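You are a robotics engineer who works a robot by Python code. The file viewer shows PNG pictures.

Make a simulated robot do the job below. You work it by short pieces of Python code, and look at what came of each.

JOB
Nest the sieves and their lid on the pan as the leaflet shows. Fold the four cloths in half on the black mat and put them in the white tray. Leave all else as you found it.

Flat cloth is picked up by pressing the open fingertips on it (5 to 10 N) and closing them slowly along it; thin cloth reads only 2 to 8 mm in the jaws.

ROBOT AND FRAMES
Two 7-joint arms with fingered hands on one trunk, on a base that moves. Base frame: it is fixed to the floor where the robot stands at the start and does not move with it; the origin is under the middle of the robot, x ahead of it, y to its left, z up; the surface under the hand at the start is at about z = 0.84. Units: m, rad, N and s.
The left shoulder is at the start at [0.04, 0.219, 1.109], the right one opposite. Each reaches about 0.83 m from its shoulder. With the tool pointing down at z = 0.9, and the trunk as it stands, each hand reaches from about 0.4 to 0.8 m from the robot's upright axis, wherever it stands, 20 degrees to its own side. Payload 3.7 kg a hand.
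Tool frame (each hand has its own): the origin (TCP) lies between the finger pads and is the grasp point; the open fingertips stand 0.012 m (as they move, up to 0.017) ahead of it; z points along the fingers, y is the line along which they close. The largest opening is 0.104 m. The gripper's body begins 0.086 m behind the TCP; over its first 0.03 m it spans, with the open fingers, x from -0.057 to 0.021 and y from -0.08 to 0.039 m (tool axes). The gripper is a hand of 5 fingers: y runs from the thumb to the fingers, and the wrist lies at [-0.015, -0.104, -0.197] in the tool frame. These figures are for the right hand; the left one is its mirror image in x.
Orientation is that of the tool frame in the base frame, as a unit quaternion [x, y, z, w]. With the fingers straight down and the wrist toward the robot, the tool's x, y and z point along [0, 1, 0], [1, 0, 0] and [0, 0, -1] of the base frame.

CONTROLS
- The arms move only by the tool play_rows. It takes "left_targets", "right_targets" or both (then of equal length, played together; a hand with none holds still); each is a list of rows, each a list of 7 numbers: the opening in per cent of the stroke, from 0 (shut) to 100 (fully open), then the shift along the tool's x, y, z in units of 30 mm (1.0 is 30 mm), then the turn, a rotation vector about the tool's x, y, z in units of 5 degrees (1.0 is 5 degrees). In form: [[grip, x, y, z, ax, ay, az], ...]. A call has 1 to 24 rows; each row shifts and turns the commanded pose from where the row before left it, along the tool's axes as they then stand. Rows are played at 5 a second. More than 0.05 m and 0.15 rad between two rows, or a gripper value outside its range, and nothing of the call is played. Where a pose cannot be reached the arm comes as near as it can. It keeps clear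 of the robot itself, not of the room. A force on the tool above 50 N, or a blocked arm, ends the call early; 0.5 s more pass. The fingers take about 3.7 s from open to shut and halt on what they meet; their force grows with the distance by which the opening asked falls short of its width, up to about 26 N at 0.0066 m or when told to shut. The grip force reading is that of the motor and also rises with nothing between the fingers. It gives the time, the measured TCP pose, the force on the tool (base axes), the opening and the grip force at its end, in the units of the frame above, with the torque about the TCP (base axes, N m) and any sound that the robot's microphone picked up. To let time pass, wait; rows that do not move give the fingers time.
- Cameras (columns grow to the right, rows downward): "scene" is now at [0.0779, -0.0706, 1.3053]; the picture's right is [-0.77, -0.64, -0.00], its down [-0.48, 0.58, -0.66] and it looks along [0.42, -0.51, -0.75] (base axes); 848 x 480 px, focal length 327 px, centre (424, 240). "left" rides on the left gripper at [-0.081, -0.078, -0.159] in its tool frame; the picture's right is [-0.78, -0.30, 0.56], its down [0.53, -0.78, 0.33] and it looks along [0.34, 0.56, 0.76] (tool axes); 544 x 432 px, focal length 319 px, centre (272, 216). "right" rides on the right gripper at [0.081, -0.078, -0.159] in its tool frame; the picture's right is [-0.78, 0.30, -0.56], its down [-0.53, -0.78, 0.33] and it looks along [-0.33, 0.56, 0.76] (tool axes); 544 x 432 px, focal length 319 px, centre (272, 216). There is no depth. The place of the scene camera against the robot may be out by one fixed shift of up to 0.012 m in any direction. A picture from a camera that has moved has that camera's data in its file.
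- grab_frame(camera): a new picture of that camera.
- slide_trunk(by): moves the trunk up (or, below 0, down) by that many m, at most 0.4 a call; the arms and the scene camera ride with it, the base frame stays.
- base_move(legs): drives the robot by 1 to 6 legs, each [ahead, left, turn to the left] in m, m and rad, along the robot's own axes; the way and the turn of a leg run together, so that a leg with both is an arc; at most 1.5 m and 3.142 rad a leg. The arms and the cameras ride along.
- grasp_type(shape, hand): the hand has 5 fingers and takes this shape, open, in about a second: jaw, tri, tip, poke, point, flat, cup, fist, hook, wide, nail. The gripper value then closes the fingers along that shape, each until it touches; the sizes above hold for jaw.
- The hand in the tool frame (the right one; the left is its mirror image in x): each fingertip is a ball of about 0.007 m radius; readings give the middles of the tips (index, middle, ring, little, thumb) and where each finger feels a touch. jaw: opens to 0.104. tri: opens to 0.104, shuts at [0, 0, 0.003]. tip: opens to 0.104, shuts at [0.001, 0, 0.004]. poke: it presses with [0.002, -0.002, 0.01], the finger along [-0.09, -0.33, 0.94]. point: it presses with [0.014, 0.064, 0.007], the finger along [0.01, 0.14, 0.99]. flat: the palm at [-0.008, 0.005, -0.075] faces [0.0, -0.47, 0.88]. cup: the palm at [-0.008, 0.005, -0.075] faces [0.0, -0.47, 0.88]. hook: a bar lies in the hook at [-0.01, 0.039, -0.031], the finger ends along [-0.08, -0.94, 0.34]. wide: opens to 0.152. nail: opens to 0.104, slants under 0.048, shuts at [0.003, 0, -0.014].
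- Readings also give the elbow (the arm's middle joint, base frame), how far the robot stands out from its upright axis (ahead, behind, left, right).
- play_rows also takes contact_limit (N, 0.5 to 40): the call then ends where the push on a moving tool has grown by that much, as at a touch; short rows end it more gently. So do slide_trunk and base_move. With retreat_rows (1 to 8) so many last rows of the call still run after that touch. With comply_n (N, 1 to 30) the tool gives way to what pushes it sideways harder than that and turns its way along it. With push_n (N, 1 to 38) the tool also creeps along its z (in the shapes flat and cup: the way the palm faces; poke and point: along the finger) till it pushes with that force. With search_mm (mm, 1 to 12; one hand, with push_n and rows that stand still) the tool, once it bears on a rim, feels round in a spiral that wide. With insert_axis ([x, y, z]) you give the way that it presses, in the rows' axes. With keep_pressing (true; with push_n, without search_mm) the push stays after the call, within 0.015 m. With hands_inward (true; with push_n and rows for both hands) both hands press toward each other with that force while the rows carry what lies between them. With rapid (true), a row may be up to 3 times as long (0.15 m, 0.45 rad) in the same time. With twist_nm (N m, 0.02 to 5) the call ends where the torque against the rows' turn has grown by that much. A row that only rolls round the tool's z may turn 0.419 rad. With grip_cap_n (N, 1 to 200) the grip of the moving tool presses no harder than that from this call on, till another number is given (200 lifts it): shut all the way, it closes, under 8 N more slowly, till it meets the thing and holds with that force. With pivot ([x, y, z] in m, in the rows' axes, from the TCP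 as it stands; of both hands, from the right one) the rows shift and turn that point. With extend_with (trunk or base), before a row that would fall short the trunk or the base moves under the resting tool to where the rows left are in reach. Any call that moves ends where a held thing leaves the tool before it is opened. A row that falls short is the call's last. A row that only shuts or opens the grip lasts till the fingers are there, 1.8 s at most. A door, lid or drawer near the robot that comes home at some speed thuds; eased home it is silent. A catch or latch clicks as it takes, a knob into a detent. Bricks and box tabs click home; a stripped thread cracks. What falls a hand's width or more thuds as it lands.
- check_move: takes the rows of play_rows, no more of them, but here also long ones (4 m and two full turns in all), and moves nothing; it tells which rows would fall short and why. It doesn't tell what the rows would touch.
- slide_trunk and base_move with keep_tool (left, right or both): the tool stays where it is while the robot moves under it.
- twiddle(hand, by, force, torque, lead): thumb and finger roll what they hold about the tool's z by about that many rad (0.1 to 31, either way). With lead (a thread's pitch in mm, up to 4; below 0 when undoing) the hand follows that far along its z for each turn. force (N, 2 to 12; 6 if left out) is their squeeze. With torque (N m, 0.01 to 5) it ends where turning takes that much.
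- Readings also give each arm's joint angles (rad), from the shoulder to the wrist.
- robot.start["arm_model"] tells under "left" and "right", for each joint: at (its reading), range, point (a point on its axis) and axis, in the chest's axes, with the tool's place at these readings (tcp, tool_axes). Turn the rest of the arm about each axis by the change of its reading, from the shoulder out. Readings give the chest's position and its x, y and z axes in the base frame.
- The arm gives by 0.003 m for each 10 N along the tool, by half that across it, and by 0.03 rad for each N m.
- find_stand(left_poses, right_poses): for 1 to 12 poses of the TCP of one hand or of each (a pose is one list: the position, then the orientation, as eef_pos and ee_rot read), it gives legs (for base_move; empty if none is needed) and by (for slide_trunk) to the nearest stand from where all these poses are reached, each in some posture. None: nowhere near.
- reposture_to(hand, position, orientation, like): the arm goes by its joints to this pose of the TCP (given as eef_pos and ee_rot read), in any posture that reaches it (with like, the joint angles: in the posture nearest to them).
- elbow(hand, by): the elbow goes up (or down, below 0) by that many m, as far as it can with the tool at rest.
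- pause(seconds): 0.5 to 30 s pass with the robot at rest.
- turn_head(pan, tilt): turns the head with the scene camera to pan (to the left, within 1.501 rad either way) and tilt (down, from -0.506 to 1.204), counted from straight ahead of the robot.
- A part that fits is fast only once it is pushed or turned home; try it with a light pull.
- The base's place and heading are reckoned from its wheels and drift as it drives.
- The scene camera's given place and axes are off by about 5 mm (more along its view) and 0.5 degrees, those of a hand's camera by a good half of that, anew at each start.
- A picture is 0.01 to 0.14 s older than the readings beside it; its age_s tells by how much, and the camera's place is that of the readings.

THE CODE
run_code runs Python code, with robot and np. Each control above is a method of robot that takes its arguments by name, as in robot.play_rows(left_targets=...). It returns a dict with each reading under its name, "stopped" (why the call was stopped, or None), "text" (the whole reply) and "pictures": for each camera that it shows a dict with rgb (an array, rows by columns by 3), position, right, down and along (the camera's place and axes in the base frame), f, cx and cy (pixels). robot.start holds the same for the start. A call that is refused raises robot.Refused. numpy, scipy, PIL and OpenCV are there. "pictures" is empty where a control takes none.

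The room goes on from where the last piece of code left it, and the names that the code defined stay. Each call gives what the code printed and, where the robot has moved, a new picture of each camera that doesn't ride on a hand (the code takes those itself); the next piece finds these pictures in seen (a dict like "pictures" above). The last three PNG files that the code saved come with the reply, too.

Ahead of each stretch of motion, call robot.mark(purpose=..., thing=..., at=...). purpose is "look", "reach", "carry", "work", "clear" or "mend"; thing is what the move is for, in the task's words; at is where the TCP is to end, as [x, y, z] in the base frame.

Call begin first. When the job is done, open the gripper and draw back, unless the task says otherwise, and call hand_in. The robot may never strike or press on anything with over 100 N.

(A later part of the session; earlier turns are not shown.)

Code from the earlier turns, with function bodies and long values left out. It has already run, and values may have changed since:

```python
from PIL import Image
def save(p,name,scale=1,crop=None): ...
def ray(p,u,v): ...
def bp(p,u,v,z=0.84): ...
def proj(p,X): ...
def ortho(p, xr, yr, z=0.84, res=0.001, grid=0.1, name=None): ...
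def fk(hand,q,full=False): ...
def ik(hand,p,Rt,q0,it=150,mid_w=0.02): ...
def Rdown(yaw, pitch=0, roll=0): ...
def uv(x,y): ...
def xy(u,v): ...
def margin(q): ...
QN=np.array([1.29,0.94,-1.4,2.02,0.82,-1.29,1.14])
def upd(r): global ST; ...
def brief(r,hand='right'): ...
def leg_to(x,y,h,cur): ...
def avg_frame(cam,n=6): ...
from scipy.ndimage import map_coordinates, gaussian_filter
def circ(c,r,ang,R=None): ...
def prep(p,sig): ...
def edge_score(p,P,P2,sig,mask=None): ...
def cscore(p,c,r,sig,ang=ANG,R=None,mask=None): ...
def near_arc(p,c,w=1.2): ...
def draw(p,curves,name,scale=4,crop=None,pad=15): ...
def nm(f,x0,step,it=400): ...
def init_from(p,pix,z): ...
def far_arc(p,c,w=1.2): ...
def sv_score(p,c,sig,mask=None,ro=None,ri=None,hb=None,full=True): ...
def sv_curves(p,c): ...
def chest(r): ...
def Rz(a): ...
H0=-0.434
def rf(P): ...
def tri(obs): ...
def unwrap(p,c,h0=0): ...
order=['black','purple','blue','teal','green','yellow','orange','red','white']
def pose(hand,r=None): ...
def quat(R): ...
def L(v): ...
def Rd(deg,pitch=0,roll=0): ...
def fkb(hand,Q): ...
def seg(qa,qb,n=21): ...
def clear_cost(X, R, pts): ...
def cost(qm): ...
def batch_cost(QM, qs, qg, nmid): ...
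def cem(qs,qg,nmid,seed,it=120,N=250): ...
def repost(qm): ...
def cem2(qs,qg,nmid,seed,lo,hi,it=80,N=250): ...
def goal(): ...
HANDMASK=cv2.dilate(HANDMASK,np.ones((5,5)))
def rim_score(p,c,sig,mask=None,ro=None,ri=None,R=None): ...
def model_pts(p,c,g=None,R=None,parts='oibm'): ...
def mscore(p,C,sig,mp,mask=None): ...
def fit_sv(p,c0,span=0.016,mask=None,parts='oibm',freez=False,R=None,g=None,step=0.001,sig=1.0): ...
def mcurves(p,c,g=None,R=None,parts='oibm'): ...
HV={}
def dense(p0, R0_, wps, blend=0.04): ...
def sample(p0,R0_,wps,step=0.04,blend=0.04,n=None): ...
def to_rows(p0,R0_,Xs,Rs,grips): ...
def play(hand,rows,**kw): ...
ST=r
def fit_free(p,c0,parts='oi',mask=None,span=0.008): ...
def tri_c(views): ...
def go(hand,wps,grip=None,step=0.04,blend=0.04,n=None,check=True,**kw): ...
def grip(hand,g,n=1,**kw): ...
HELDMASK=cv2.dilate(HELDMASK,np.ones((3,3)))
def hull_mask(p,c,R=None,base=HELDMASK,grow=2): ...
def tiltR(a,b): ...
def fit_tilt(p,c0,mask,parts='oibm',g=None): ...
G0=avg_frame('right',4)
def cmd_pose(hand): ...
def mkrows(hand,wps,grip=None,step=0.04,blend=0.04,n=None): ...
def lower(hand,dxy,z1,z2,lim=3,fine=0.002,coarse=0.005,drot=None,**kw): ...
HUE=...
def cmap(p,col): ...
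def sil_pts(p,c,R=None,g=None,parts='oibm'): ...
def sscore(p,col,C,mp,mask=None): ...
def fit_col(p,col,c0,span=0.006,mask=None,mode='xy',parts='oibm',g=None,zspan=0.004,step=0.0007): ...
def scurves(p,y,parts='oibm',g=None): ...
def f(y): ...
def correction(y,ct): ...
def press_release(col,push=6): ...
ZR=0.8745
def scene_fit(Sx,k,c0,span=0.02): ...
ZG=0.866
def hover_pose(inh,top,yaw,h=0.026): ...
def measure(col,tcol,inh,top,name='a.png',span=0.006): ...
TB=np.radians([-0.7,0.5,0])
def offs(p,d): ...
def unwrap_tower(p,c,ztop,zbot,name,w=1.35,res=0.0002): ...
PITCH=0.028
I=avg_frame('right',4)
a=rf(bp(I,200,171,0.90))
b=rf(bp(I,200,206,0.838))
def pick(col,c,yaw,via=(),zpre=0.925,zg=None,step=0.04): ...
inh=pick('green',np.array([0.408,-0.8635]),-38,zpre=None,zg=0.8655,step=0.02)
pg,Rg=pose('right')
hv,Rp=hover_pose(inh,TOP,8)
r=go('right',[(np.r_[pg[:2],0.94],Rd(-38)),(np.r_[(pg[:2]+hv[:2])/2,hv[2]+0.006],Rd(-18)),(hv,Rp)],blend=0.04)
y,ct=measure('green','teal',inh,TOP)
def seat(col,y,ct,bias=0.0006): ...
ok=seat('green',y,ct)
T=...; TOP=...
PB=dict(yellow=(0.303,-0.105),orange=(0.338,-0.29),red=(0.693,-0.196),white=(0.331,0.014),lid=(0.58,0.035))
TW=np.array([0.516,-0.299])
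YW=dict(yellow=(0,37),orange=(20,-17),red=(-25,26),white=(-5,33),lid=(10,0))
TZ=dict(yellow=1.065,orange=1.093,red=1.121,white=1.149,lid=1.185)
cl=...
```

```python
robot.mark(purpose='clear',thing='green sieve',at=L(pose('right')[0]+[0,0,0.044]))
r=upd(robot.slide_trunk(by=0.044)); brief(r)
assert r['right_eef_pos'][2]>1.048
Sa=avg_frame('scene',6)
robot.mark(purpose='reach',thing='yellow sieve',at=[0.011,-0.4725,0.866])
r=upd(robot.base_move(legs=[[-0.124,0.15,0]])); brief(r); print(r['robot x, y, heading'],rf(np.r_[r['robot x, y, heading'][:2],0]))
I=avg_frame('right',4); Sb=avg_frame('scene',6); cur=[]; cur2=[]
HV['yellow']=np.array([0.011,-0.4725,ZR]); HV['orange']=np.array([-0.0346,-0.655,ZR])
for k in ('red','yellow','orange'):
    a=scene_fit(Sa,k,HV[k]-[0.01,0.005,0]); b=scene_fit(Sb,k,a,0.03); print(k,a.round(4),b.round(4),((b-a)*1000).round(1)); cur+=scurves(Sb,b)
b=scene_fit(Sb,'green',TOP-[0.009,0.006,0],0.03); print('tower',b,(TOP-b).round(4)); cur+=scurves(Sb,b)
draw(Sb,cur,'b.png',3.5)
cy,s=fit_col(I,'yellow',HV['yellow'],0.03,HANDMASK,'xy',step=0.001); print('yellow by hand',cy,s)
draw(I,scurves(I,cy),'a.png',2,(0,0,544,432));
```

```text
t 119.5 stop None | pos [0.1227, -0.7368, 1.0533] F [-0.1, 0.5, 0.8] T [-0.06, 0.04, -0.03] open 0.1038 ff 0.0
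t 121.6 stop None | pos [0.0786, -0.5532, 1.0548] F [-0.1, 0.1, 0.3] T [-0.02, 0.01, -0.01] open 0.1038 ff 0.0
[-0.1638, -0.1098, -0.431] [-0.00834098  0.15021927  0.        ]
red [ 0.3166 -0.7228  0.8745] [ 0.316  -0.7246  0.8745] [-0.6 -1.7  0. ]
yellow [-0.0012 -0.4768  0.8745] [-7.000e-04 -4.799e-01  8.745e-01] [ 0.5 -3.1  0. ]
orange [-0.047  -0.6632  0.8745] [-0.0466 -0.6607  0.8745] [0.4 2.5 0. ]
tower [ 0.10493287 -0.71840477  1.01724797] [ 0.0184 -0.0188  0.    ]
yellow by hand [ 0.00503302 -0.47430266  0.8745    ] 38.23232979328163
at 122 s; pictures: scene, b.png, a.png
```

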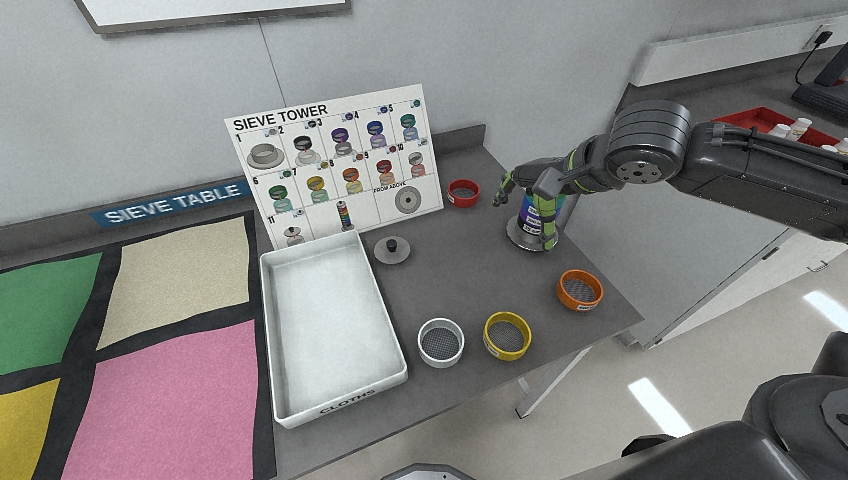

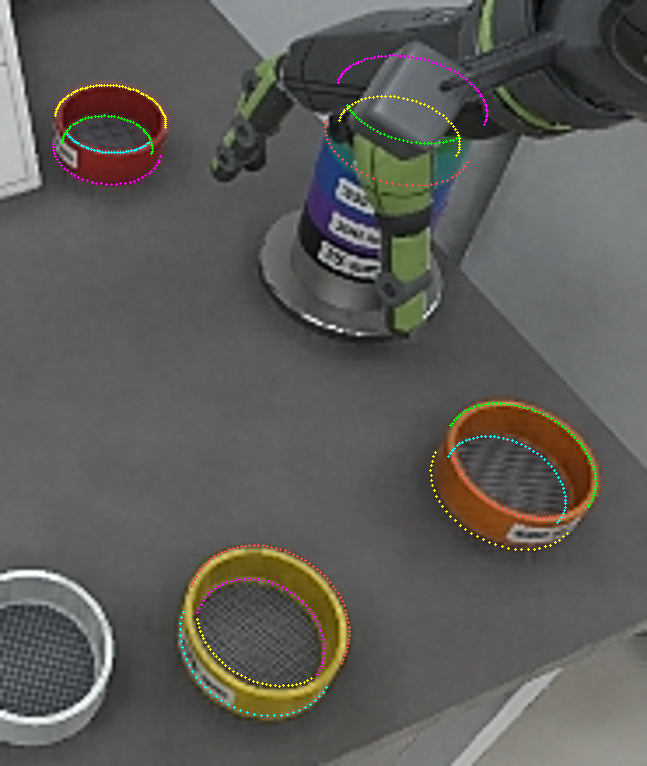

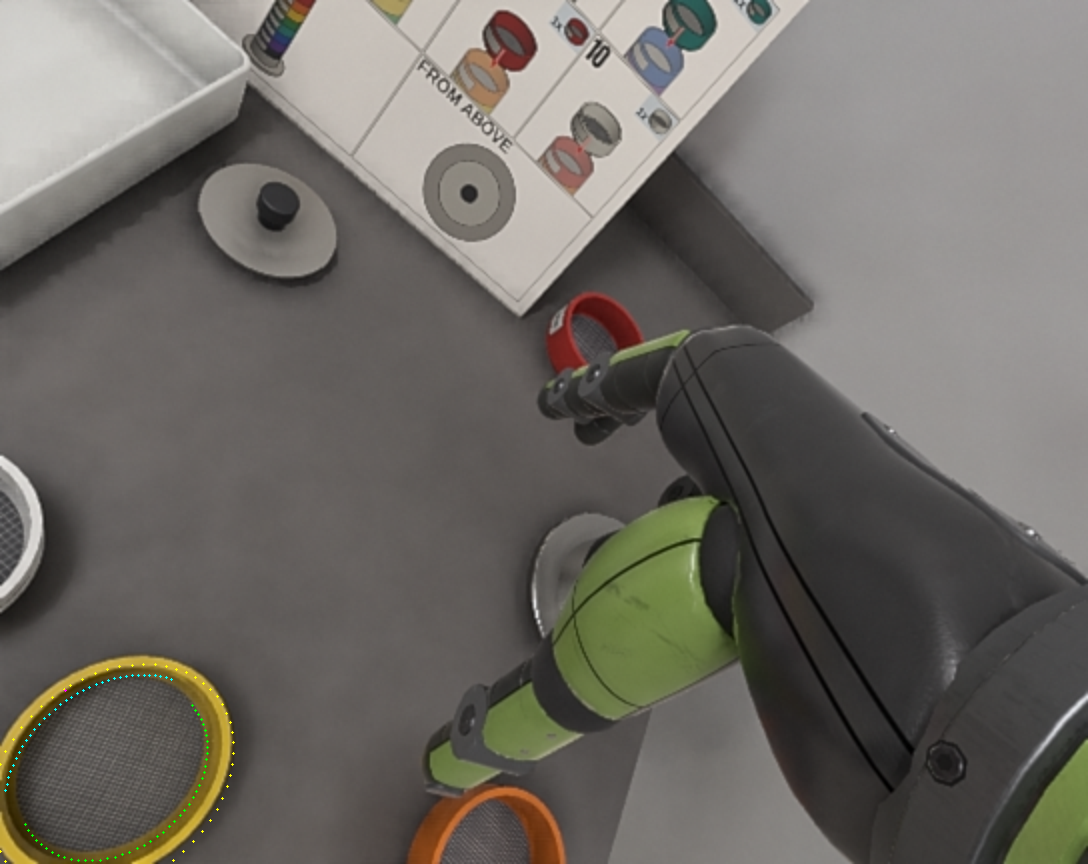

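```python
cy,s=fit_sv(I,np.r_[cy[:2],0.873],0.008,HANDMASK,'oi'); print(cy,s)
co,s=fit_sv(I,np.r_[HV['orange'][:2],0.873],0.012,HANDMASK,'oi'); print(co,s)
draw(I,mcurves(I,cy,parts='oi')+mcurves(I,co,parts='oi'),'b.png',3,(0,300,330,432))
assert np.linalg.norm(cy[:2]-[0.009,-0.475])<0.006
TOP=TOP+[0.0,-0.002,0]
inh=pick('yellow',cy,10,zpre=0.95)
pg,Rg=pose('right'); hv,Rp=hover_pose(inh,TOP,47)
robot.mark(purpose='carry',thing='yellow sieve onto the green one',at=L(hv-[0,0,0.026]))
r=go('right',[(np.r_[pg[:2],0.93],Rd(12)),(np.r_[pg[:2]*0.6+hv[:2]*0.4,hv[2]+0.004],Rd(32)),(hv,Rp)],blend=0.04); print(r['right_touch'],r['right_joint angles'])
y,ct=measure('yellow','green',inh,TOP,span=0.008)
```

```text
[ 0.00840055 -0.47276053  0.873     ] 19.884212089122663
[-0.03892152 -0.65870944  0.873     ] 8.175487423556934
CHECK: right hand would fall short: row 4, 5 (row 4: joint 4 at its end (1 is at the shoulder); short by 0.029 m and 0.0 rad; another posture of the arm reaches the last pose; with extend_with the robot looks for a place from which the rows are in reach)
right fingertips at the last pose, as now bent (base frame): [[0.068, -0.479, 0.863], [0.063, -0.496, 0.862], [-0.005, -0.495, 0.921], [-0.009, -0.505, 0.928], [-0.048, -0.456, 0.864]]
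Traceback (most recent call last):
  File "code52", line 7, in <module>
    inh=pick('yellow',cy,10,zpre=0.95)
  File "code48", line 7, in pick
    r=go('right',list(via)+([(np.r_[t[:2],zpre],Rp)] if zpre else [])+[(t,Rp)],blend=0.03,step=step)
  File "code28", line 7, in go
    print('CHECK:',c['text']); raise RuntimeError('out of reach')
                               ^^^^^^^^^^^^^^^^^^^^^^^^^^^^^^^^^^
RuntimeError: out of reach
at 122 s; pictures: scene, b.png
```

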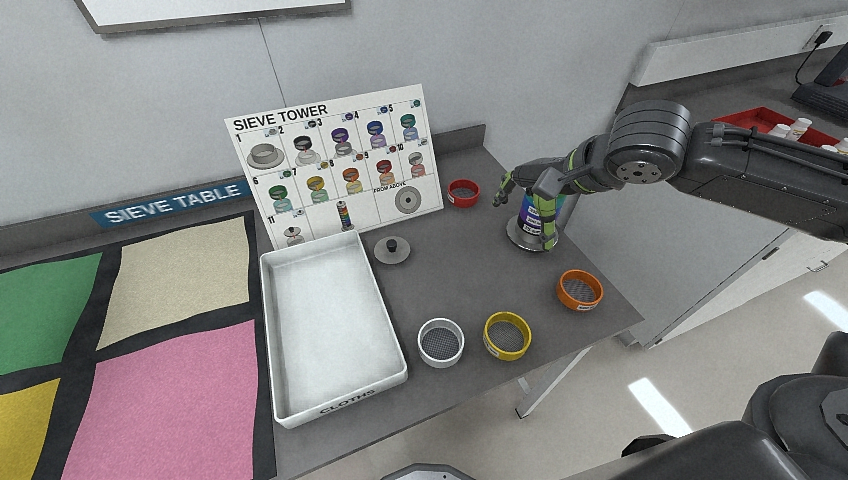

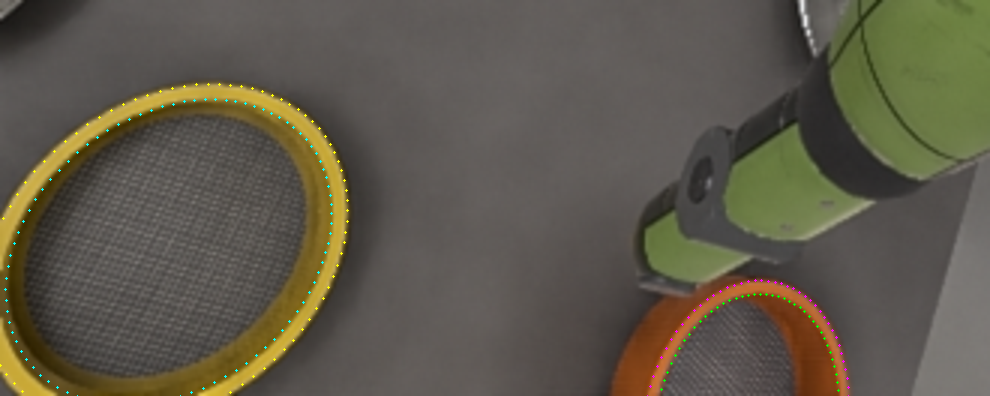

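```python
p0,_=pose('right')
fw=Rz(H0)@[1,0,0]
via=[(np.r_[cy[:2],0.965]+0.055*fw+Rz(H0)@[0,-0.025,0],Rd(20))]
inh=pick('yellow',cy,22,via=via,zpre=0.918)
pg,Rg=pose('right'); hv,Rp=hover_pose(inh,TOP,59)
robot.mark(purpose='carry',thing='yellow sieve onto the green one',at=L(hv-[0,0,0.026]))
r=go('right',[(np.r_[pg[:2],0.905],Rd(23)),(np.r_[pg[:2]*0.55+hv[:2]*0.45,hv[2]+0.006],Rd(44)),(hv,Rp)],blend=0.03); print(r['right_touch'],r['right_joint angles'])
y,ct=measure('yellow','green',inh,TOP,span=0.008)
```

```text
t 124.3 stop None | pos [0.008, -0.4729, 0.8667] F [-0.3, 0.4, 0.5] T [-0.05, -0.01, -0.02] open 0.1038 ff 0.1
in open hand [-0.0008 -0.0011 -0.0068] 27.9 [0.635, 1.466, -1.388, 2.403, 0.311, -0.73, 1.054] elbow [ 0.066 -0.384  1.192]
t 126.7 stop None | pos [0.0072, -0.4725, 0.8667] F [0.4, -0.2, 2.0] T [-0.04, 0.07, 0.0] open 0.0777 ff 12.3
[[0.0066, 0.0424, 0.0041], [-0.0086, 0.0424, 0.004], None, None, [0.0003, -0.0402, 0.0025]]
in hand [ 0.0002  0.0006 -0.0053] [-0.4  -1.09] 33.6
t 129.8 stop None | pos [0.1229, -0.7398, 1.0655] F [0.1, 0.4, 0.1] T [-0.08, 0.04, 0.0] open 0.0783 ff 12.1
[[0.0071, 0.0416, 0.0042], [-0.0094, 0.042, 0.004], None, None, [-0.0002, -0.0407, 0.0023]] [1.283, 1.077, -0.929, 1.03, 1.838, -1.541, -1.098]
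held [ 0.123  -0.7407  1.072 ] inhand [-0.0008 -0.0004 -0.0066] [-1.73  3.57] 37.5
top [ 0.1251 -0.74    1.0172] 11.2 free z [ 0.1252 -0.74    1.0172] edges [ 0.1249 -0.739   1.0172] prior [ 0.1233 -0.7392  1.0172] | offset mm [  2.1   0.6 -54.8]
at 130 s; pictures: scene, a.png
```

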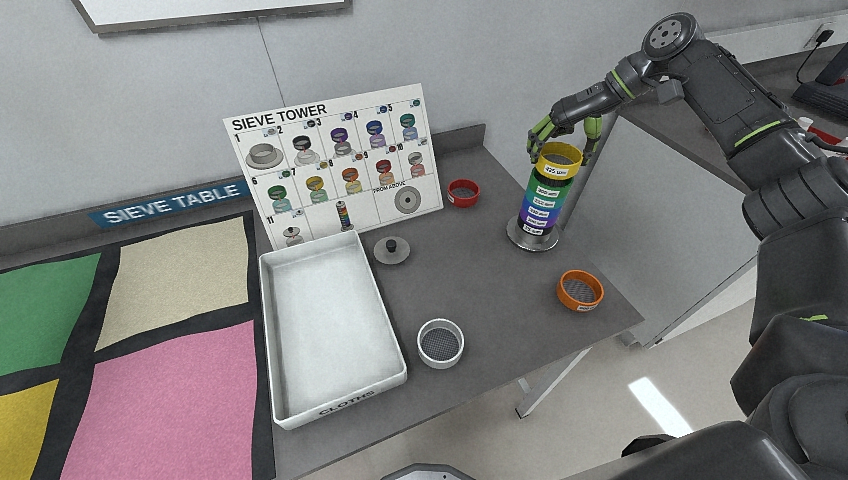

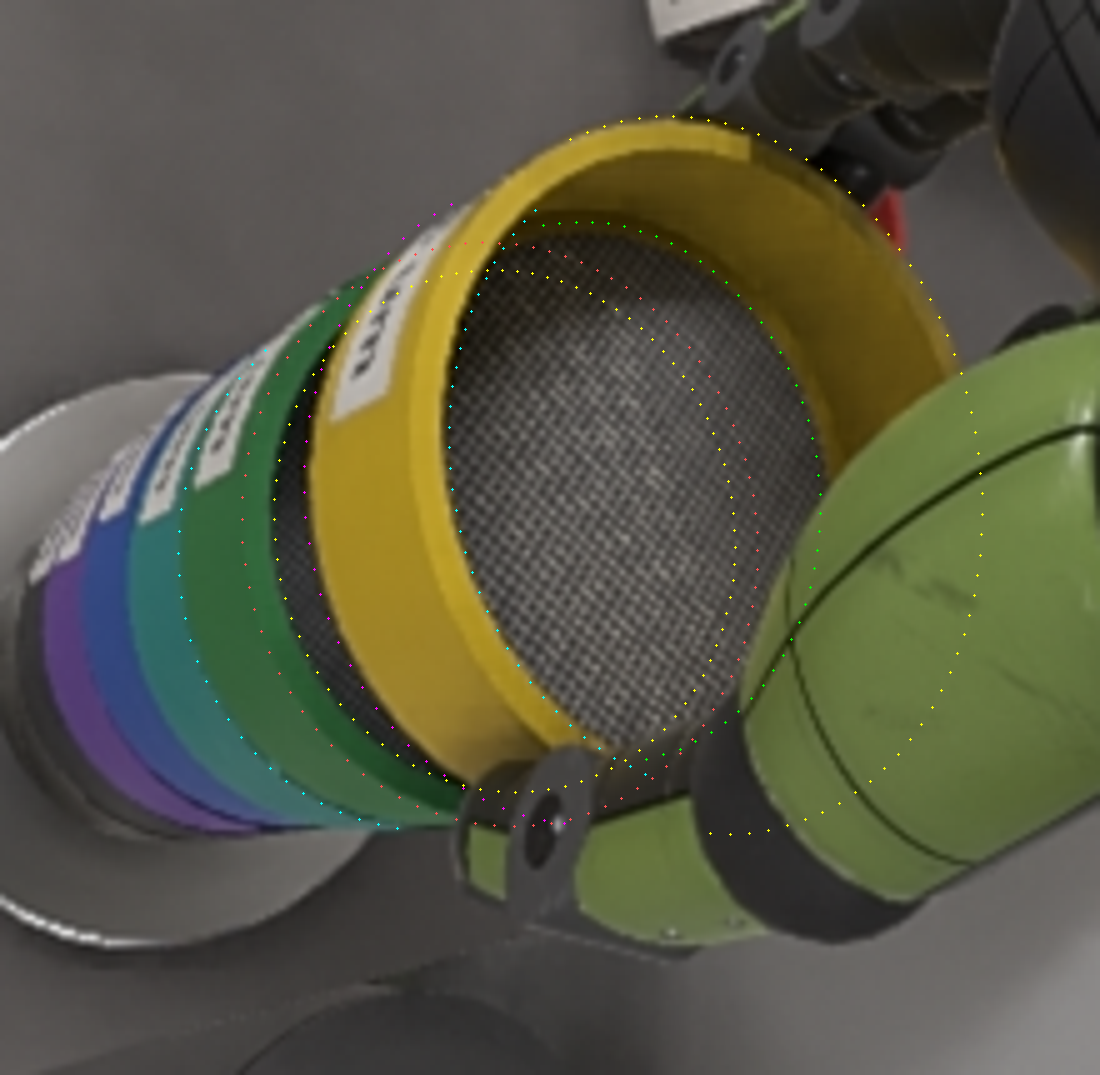

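```python
def refine(p,y0,mask,parts='oibm',tilt=True):
    y0=np.r_[y0,0,0][:5]
    if tilt:
        f=lambda y:-mscore(p,y[:3],0.7,model_pts(p,y0[:3],None,tiltR(y[3],y[4]),parts),mask)[0]
        ys=[nm(f,s,[0.0003,0.0003,0.0005,0.01,0.01]) for s in (y0,np.r_[y0[:3],0,0],np.r_[y0[:3],y0[3:]/2])]
    else:
        mp=model_pts(p,y0[:3],None,None,parts); f=lambda y:-mscore(p,y[:3],0.7,mp,mask)[0]; ys=[nm(f,y0[:3],0.0003)]
    y=min(ys,key=f); return y,-f(y)
I=avg_frame('right',6); p_,R_=pose('right')
for parts in ('oib','oibm','oi'):
    ye,s=refine(I,y,HELDMASK,parts); print(parts,ye[:3].round(4),(R_.T@(ye[:3]-p_)).round(4),np.degrees(R_.T@np.r_[ye[3:],0])[:2].round(2),round(s,2))
ye,s=refine(I,y,HELDMASK,'oibm')
draw(I,mcurves(I,ye[:3],R=tiltR(ye[3],ye[4])),'a.png',7,(180,195,340,365))
Ta=T; yg,s=refine(T,np.r_[0.1233,-0.7372,1.0172],HANDMASK,'oibm'); print('released green by edges',yg[:3].round(4),np.degrees(Rd(8).T@np.r_[yg[3:],0])[:2].round(2))
for nme,im,c,RR in (('purple G0',G0,[0.2018,-0.4238,0.8739],Rd(28)),):
    yg,s=refine(im,np.array(c),HANDMASK,'oibm'); print(nme,yg[:3].round(4),np.degrees(RR.T@np.r_[yg[3:],0])[:2].round(2))
```

```text
oib [ 0.1242 -0.74    1.0707] [-0.0009  0.001  -0.0052] [-0.23 -0.12] 14.92
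oibm [ 0.1242 -0.74    1.0707] [-0.0009  0.001  -0.0052] [-0.22 -0.09] 15.7
oi [ 0.1255 -0.7399  1.0687] [-0.0015  0.0021 -0.0032] [-1.19 -0.06] 11.97
released green by edges [ 0.1242 -0.7375  1.016 ] [-0.39 -0.01]
purple G0 [ 0.2028 -0.424   0.8727] [0.11 0.02]
at 130 s; pictures: a.png
```

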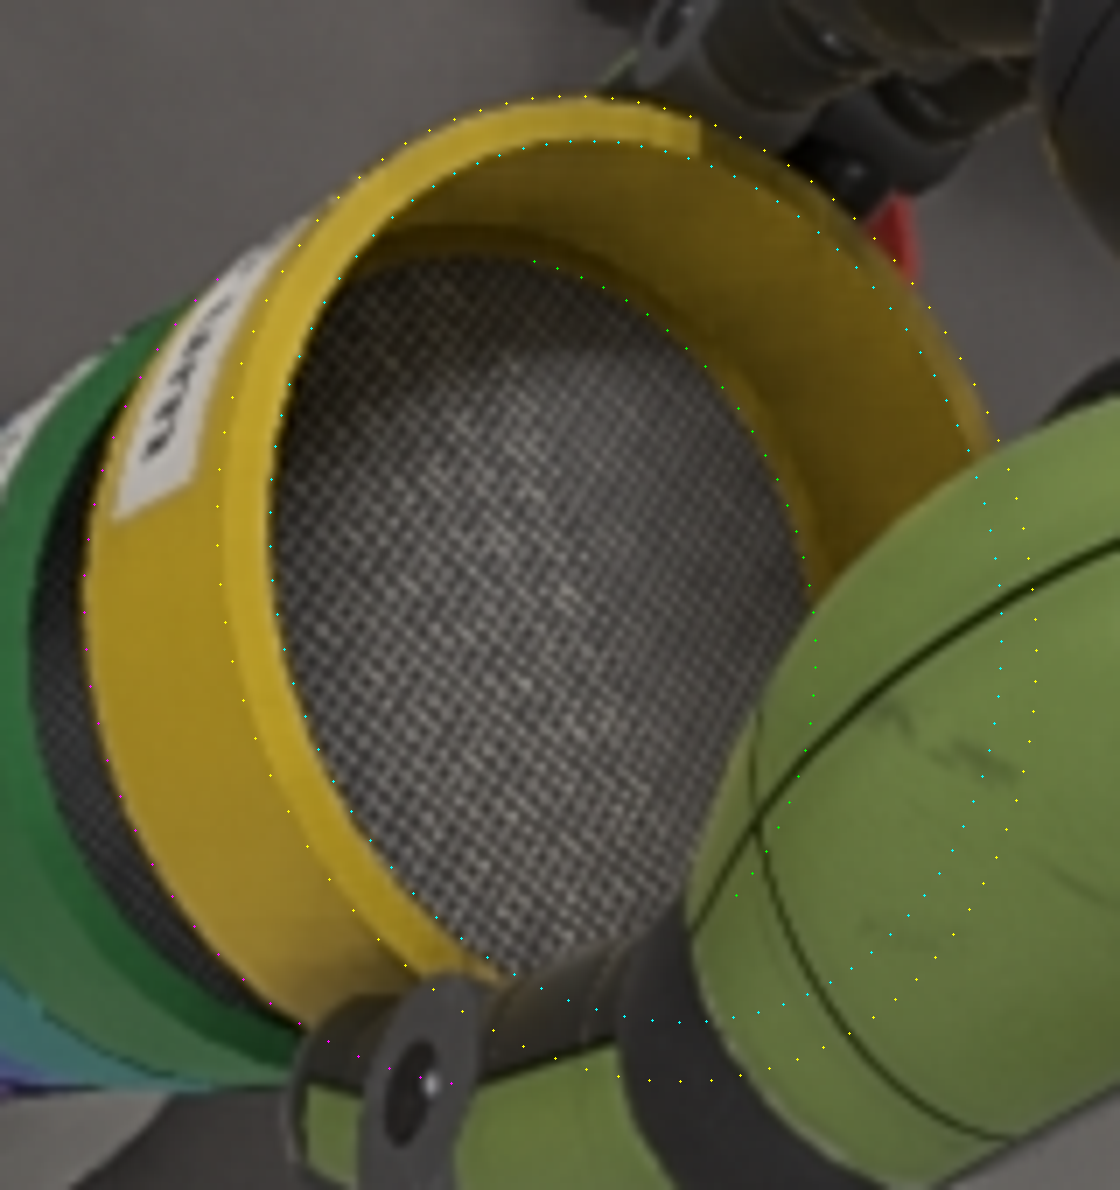

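```python
TB=np.zeros(3)
def fit_held(I,col,c0,mask,span=0.005):
    if col in HUE: c,s=fit_col(I,col,c0,span,mask,'xyz',zspan=0.002)
    else: c,s=fit_sv(I,c0,span,mask,'oibm',freez=True,step=0.0006)
    return refine(I,c,mask,'oibm')
def measure(col,tcol,inh,top,name='a.png',span=0.006):
    I=avg_frame('right',6); p,R=pose('right')
    y,s=fit_held(I,col,p+R@inh,HELDMASK)
    M=hull_mask(I,y[:3],tiltR(y[3],y[4]),grow=2)
    cc,st=fit_col(I,tcol,top,span,M,'xy') if tcol in HUE else fit_sv(I,top,span,M,'oib',step=0.0005)
    ct,se=fit_sv(I,cc,0.001,M,'oib',step=0.0005); cf_,_=refine(I,ct,M,'oib',tilt=False)
    print('held',y[:3].round(4),'inhand',(R.T@(y[:3]-p)).round(4),np.degrees(R.T@np.r_[y[3:],0])[:2].round(2),round(s,1))
    print('top',ct.round(4),round(se,1),'free z',cf_.round(4),'colour',cc.round(4),'prior',np.round(top,4),'| offset mm',((ct-y[:3])*1000).round(1))
    draw(I,mcurves(I,y[:3],R=tiltR(y[3],y[4]))+mcurves(I,ct,parts='oib'),name,5,(130,185,350,400))
    return y,ct
def seat(col,y,ct,bias=0.0005):
    p0,R0_=pose('right'); ct=ct-bias*(R0_@[0.72,-0.69,0])
    dxy,drot,zs=correction(y,ct)
    if np.linalg.norm(drot)<np.radians(0.8): drot=drot*0
    print('dxy mm',(dxy*1000).round(1),'rot',np.degrees(drot).round(1),'seated z',round(zs,4))
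    inh=R0_.T@(y[:3]-p0)
    r=lower('right',dxy,zs+0.011,zs-0.008,drot=drot)
    I=avg_frame('right',4); p_,R_=pose('right')
    y2,s=fit_held(I,col,p_+R_@inh,HELDMASK,0.003); tl=np.degrees(R_.T@np.r_[y2[3:],0]-TB)[:2]
    k=order.index(col); ex=p_[2]-PG[2]-0.0316-k*PITCH
    print('now',y2[:3].round(4),'rise mm',round((y2[2]-ct[2])*1000,1),'tcp-zs mm',round((p_[2]-zs)*1000,1),'excess by kinematics mm',round(ex*1000,1),'tilt',tl.round(2),round(s,1))
    save(I,'a.png',5,(130,185,350,400))
    S=avg_frame('scene',6); q=proj(S,y2[:3]).astype(int); save(S,'b.png',6,(max(0,q[0]-85),max(0,q[1]-35),q[0]+55,q[1]+145))
    return bool(r['stopped']) and ex<0.004 and p_[2]-zs<0.0025 and np.abs(tl).max()<1.5
def press_release(col,push=6,g=100):
    p0,R0_=pose('right')
    robot.mark(purpose='work',thing='press the %s sieve home'%col,at=L(p0-[0,0,0.001]))
    r=grip('right',0,n=4,push_n=push)
    robot.mark(purpose='clear',thing='%s sieve'%col,at=L(p0+[0,0,0.05]))
    r=grip('right',g)
    T=avg_frame('right',6); pT,RT=pose('right')
    y,s=fit_held(T,col,pT+RT@np.array([0,0,-0.006]),HANDMASK); c,s=refine(T,y[:3],HANDMASK,tilt=False)
    print('released: top',c.round(4),'tilt fit',y[:3].round(4),np.degrees(RT.T@np.r_[y[3:],0])[:2].round(2),round(s,1))
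    return T,c
TOP[2]=1.016
y,ct=measure('yellow','green',inh,TOP,'c.png',span=0.008)
assert np.abs(ct-y[:3])[:2].max()<0.004
ok=seat('yellow',y,ct); print(ok)
if ok: T,TOP=press_release('yellow')
```

```text
held [ 0.1242 -0.74    1.0707] inhand [-0.0009  0.001  -0.0052] [-0.2  -0.09] 16.0
top [ 0.1253 -0.739   1.016 ] 6.5 free z [ 0.1253 -0.739   1.0161] colour [ 0.1256 -0.7401  1.016 ] prior [ 0.1233 -0.7392  1.016 ] | offset mm [  1.2   1.  -54.7]
dxy mm [1.6 0.9] rot [-0.  0. -0.] seated z 1.0388
t 132.4 stop stopped in row 11 (right hand): the force on the tool changed by as much as was asked; the commanded pose now lies on the row's line, as far along as the tool got | pos [0.1252, -0.7385, 1.0416] F [-0.3, 0.2, 1.7] T [-0.05, -0.03, -0.01] open 0.0783 ff 12.1
now [ 0.1267 -0.7388  1.0466] rise mm 30.6 tcp-zs mm 2.8 excess by kinematics mm 3.3 tilt [-0.56 -0.47] 15.3
False
at 132 s; pictures: scene, c.png, a.png, b.png
```

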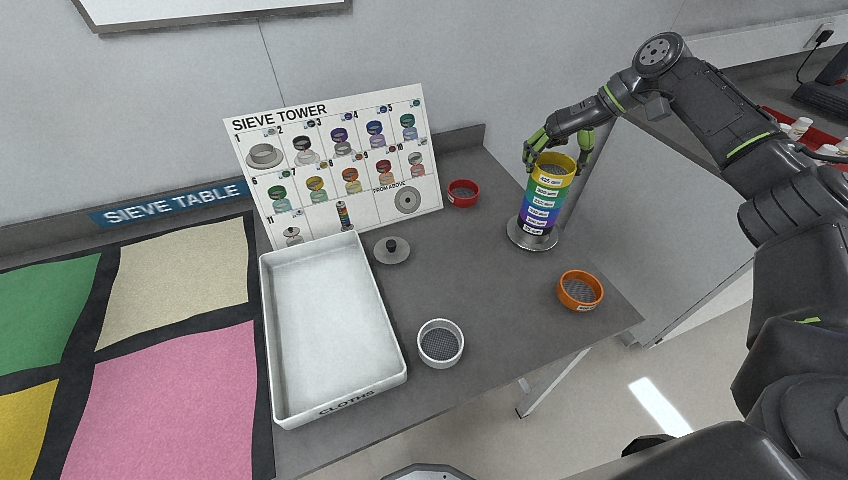

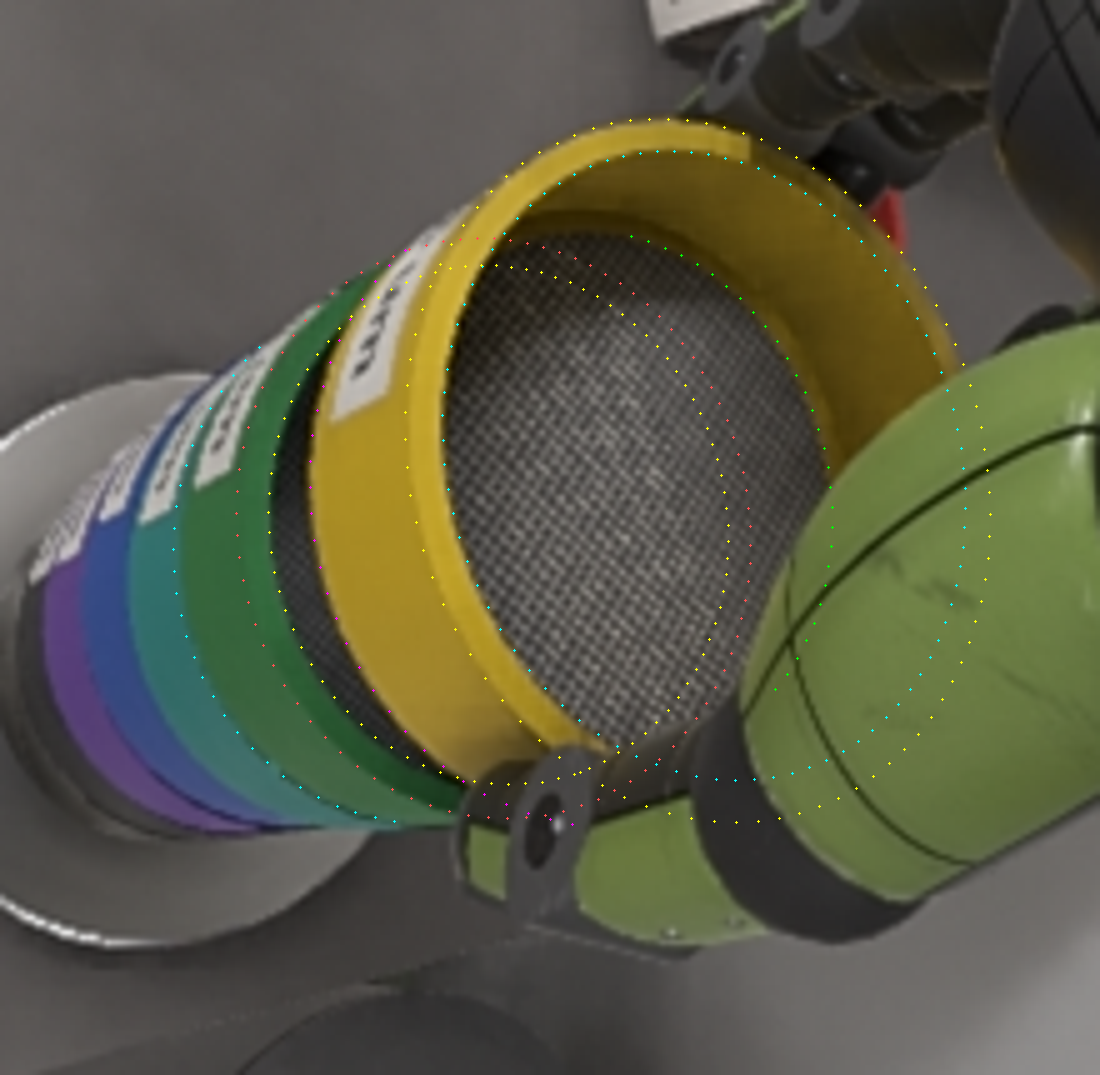

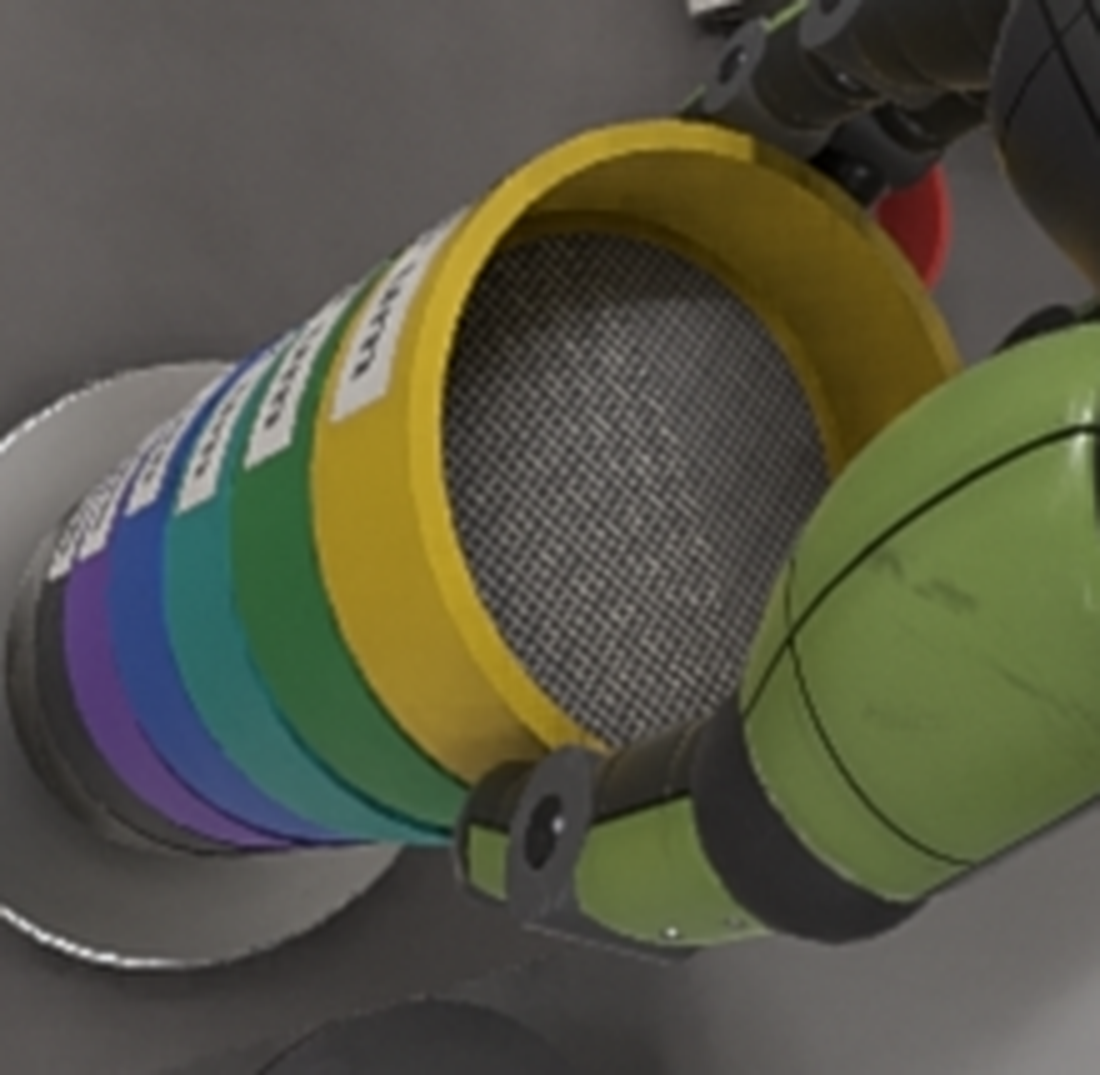

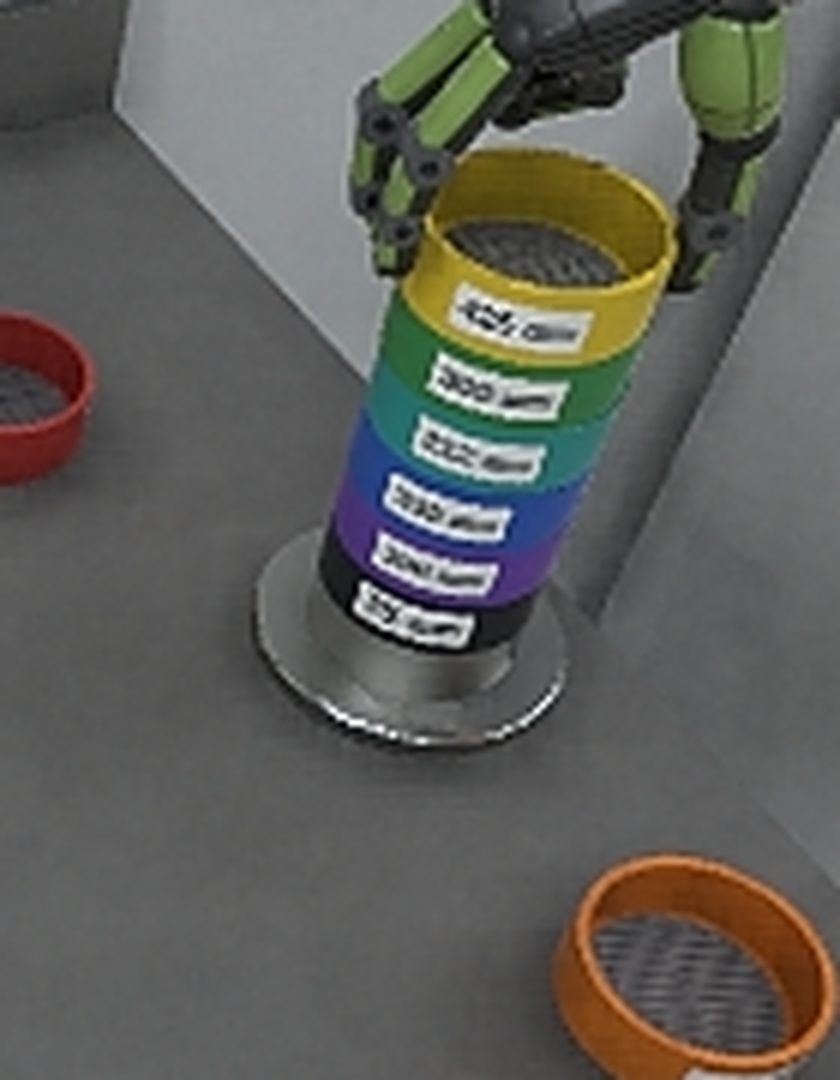

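```python
I=avg_frame('right',8); S=avg_frame('scene',12)
cs,s=fit_col(S,'yellow',np.array([0.117,-0.744,1.045]),0.012,None,'xy'); print(cs)
a=unwrap_tower(I,[0.1262,-0.7388],1.06,0.86,None); b=unwrap_tower(S,cs[:2],1.06,0.86,None)
Image.fromarray(np.hstack([a,b])).save('a.png')
# label centres down the middle
g=b.astype(float).min(-1)[:,210:330].mean(1); zz=1.06-np.arange(len(g))*0.0002
d=np.gradient(gaussian_filter(g,4))
from scipy.signal import find_peaks
print('label tops',zz[find_peaks(d,height=1.0,distance=90)[0]].round(4)); print('label bottoms',zz[find_peaks(-d,height=1.0,distance=90)[0]].round(4))
save(S,'b.png',14,(515,140,595,215))
```

```text
[ 0.11424366 -0.74484107  1.045     ]
label tops [1.0406 1.0122 0.9848 0.9562 0.9288 0.9026 0.8804]
label bottoms [1.046  1.024  0.9958 0.9682 0.9394 0.912  0.8852]
at 132 s; pictures: a.png, b.png
```

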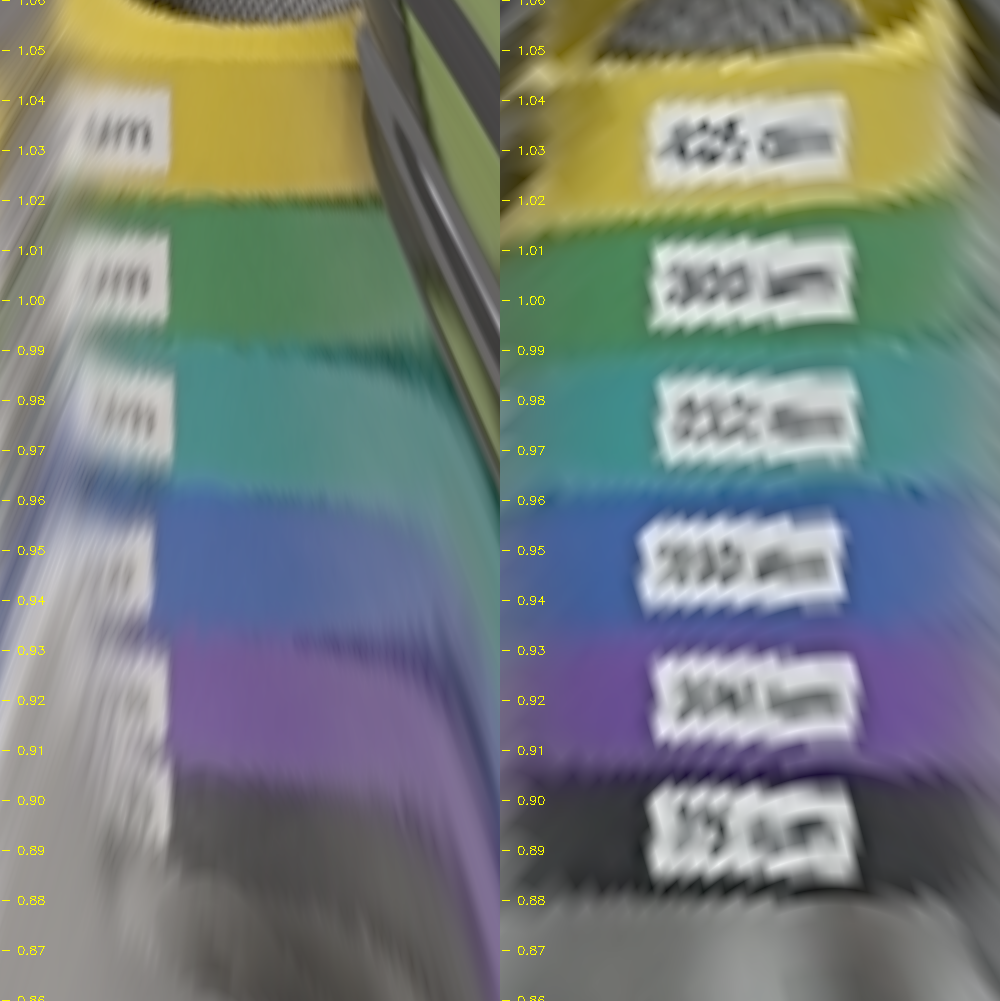

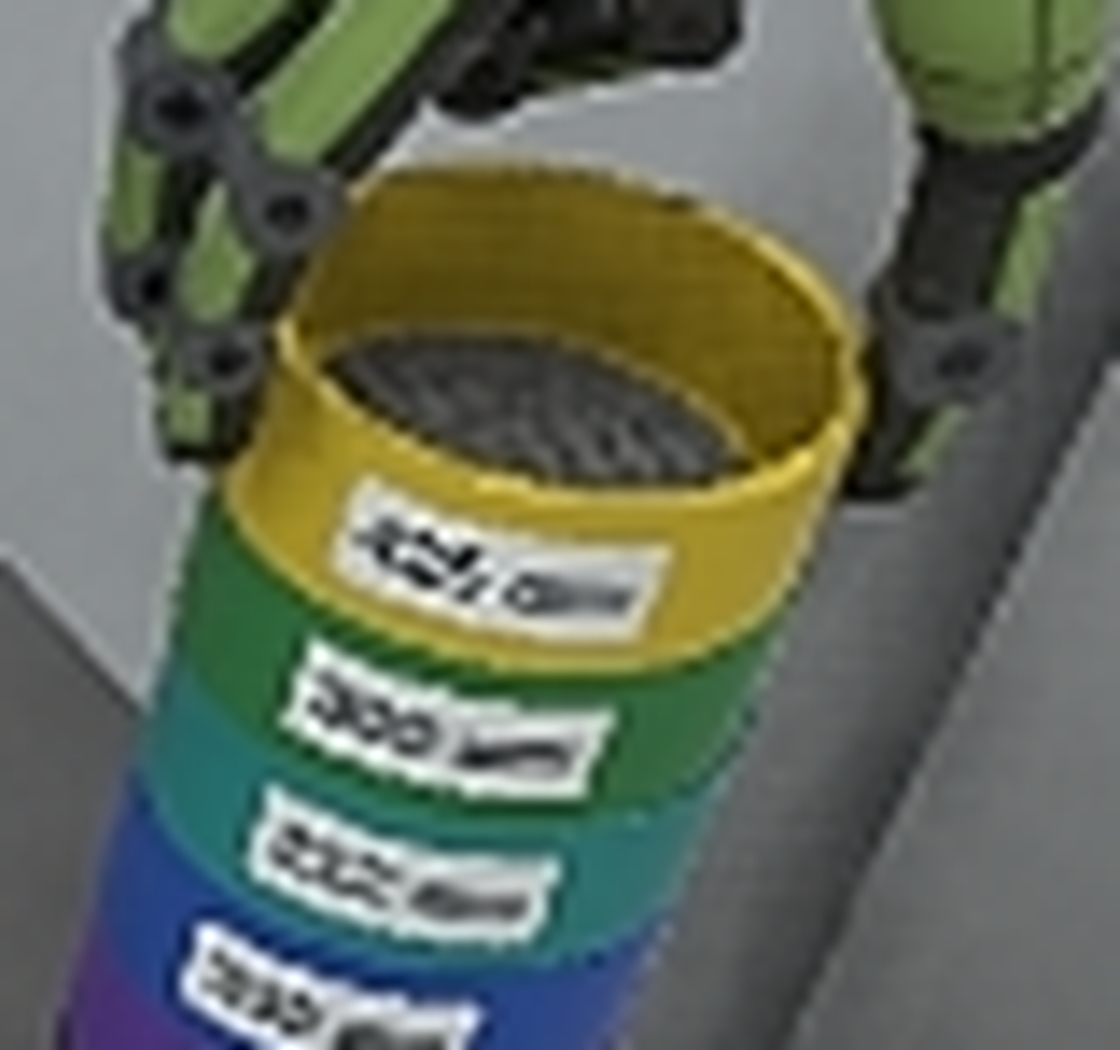

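```python
T,TOP=press_release('yellow')
pT,RT=pose('right')
co=np.array([-0.038,-0.6575,ZR])
inh=pick('orange',co,20,via=[(pT+[0,0,0.05],RT),(np.r_[co[:2]*0.85+pT[:2]*0.15,pT[2]+0.03],Rd(32))],zpre=0.95)
pg,Rg=pose('right'); hv,Rp=hover_pose(inh,TOP,-17)
robot.mark(purpose='carry',thing='orange sieve onto the yellow one',at=L(hv-[0,0,0.026]))
r=go('right',[(np.r_[pg[:2],0.95],Rd(14)),(np.r_[pg[:2]*0.85+hv[:2]*0.15,hv[2]+0.004],Rd(-4)),(hv,Rp)],blend=0.045); print(r['right_touch'],r['right_joint angles'])
y,ct=measure('orange','yellow',inh,TOP,span=0.008)
```

```text
t 133.4 stop None | pos [0.1255, -0.7386, 1.0408] F [-0.5, 0.3, 6.4] T [-0.06, -0.08, -0.02] open 0.0783 ff 11.8
t 136.2 stop None | pos [0.1254, -0.739, 1.0413] F [0.1, 0.2, 1.0] T [-0.08, 0.06, 0.0] open 0.0974 ff 0.0
released: top [ 0.1266 -0.7394  1.0463] tilt fit [ 0.1268 -0.7394  1.0459] [-0.96 -0.45] 12.7
t 143.6 stop None | pos [-0.0378, -0.6582, 0.8662] F [0.0, 0.4, 0.7] T [-0.08, 0.04, -0.03] open 0.0974 ff 0.1
in open hand [-0.0034 -0.0004 -0.0073] 29.2 [0.723, 1.702, -1.412, 1.916, 1.597, -0.257, -0.232] elbow [ 0.02  -0.388  1.25 ]
t 147.8 stop None | pos [-0.038, -0.6573, 0.8659] F [0.9, 0.0, 1.8] T [-0.06, 0.01, -0.01] open 0.0876 ff 12.0
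[[0.0056, 0.0393, -0.0136], [-0.0094, 0.0396, 0.0029], None, None, [0.0009, -0.0409, -0.0049]]
in hand [-0.0056 -0.0011 -0.0051] [-2.38  0.91] 35.4
t 150.7 stop None | pos [0.1315, -0.7354, 1.0951] F [0.0, 0.2, 0.2] T [-0.01, 0.03, -0.01] open 0.0876 ff 11.8
[[0.0053, 0.0392, -0.0127], [-0.0088, 0.0391, 0.0042], None, None, [-0.0005, -0.0408, -0.0044]] [1.084, 1.178, -0.723, 1.663, 1.031, -1.45, 0.611]
held [ 0.1271 -0.7387  1.101 ] inhand [-0.0054 -0.0011 -0.0058] [-0.34  0.8 ] 11.4
top [ 0.1252 -0.7386  1.0463] 9.2 free z [ 0.1251 -0.7394  1.0439] colour [ 0.1247 -0.7377  1.0463] prior [ 0.1266 -0.7394  1.0463] | offset mm [ -1.9   0.1 -54.6]
at 151 s; pictures: scene, a.png
```

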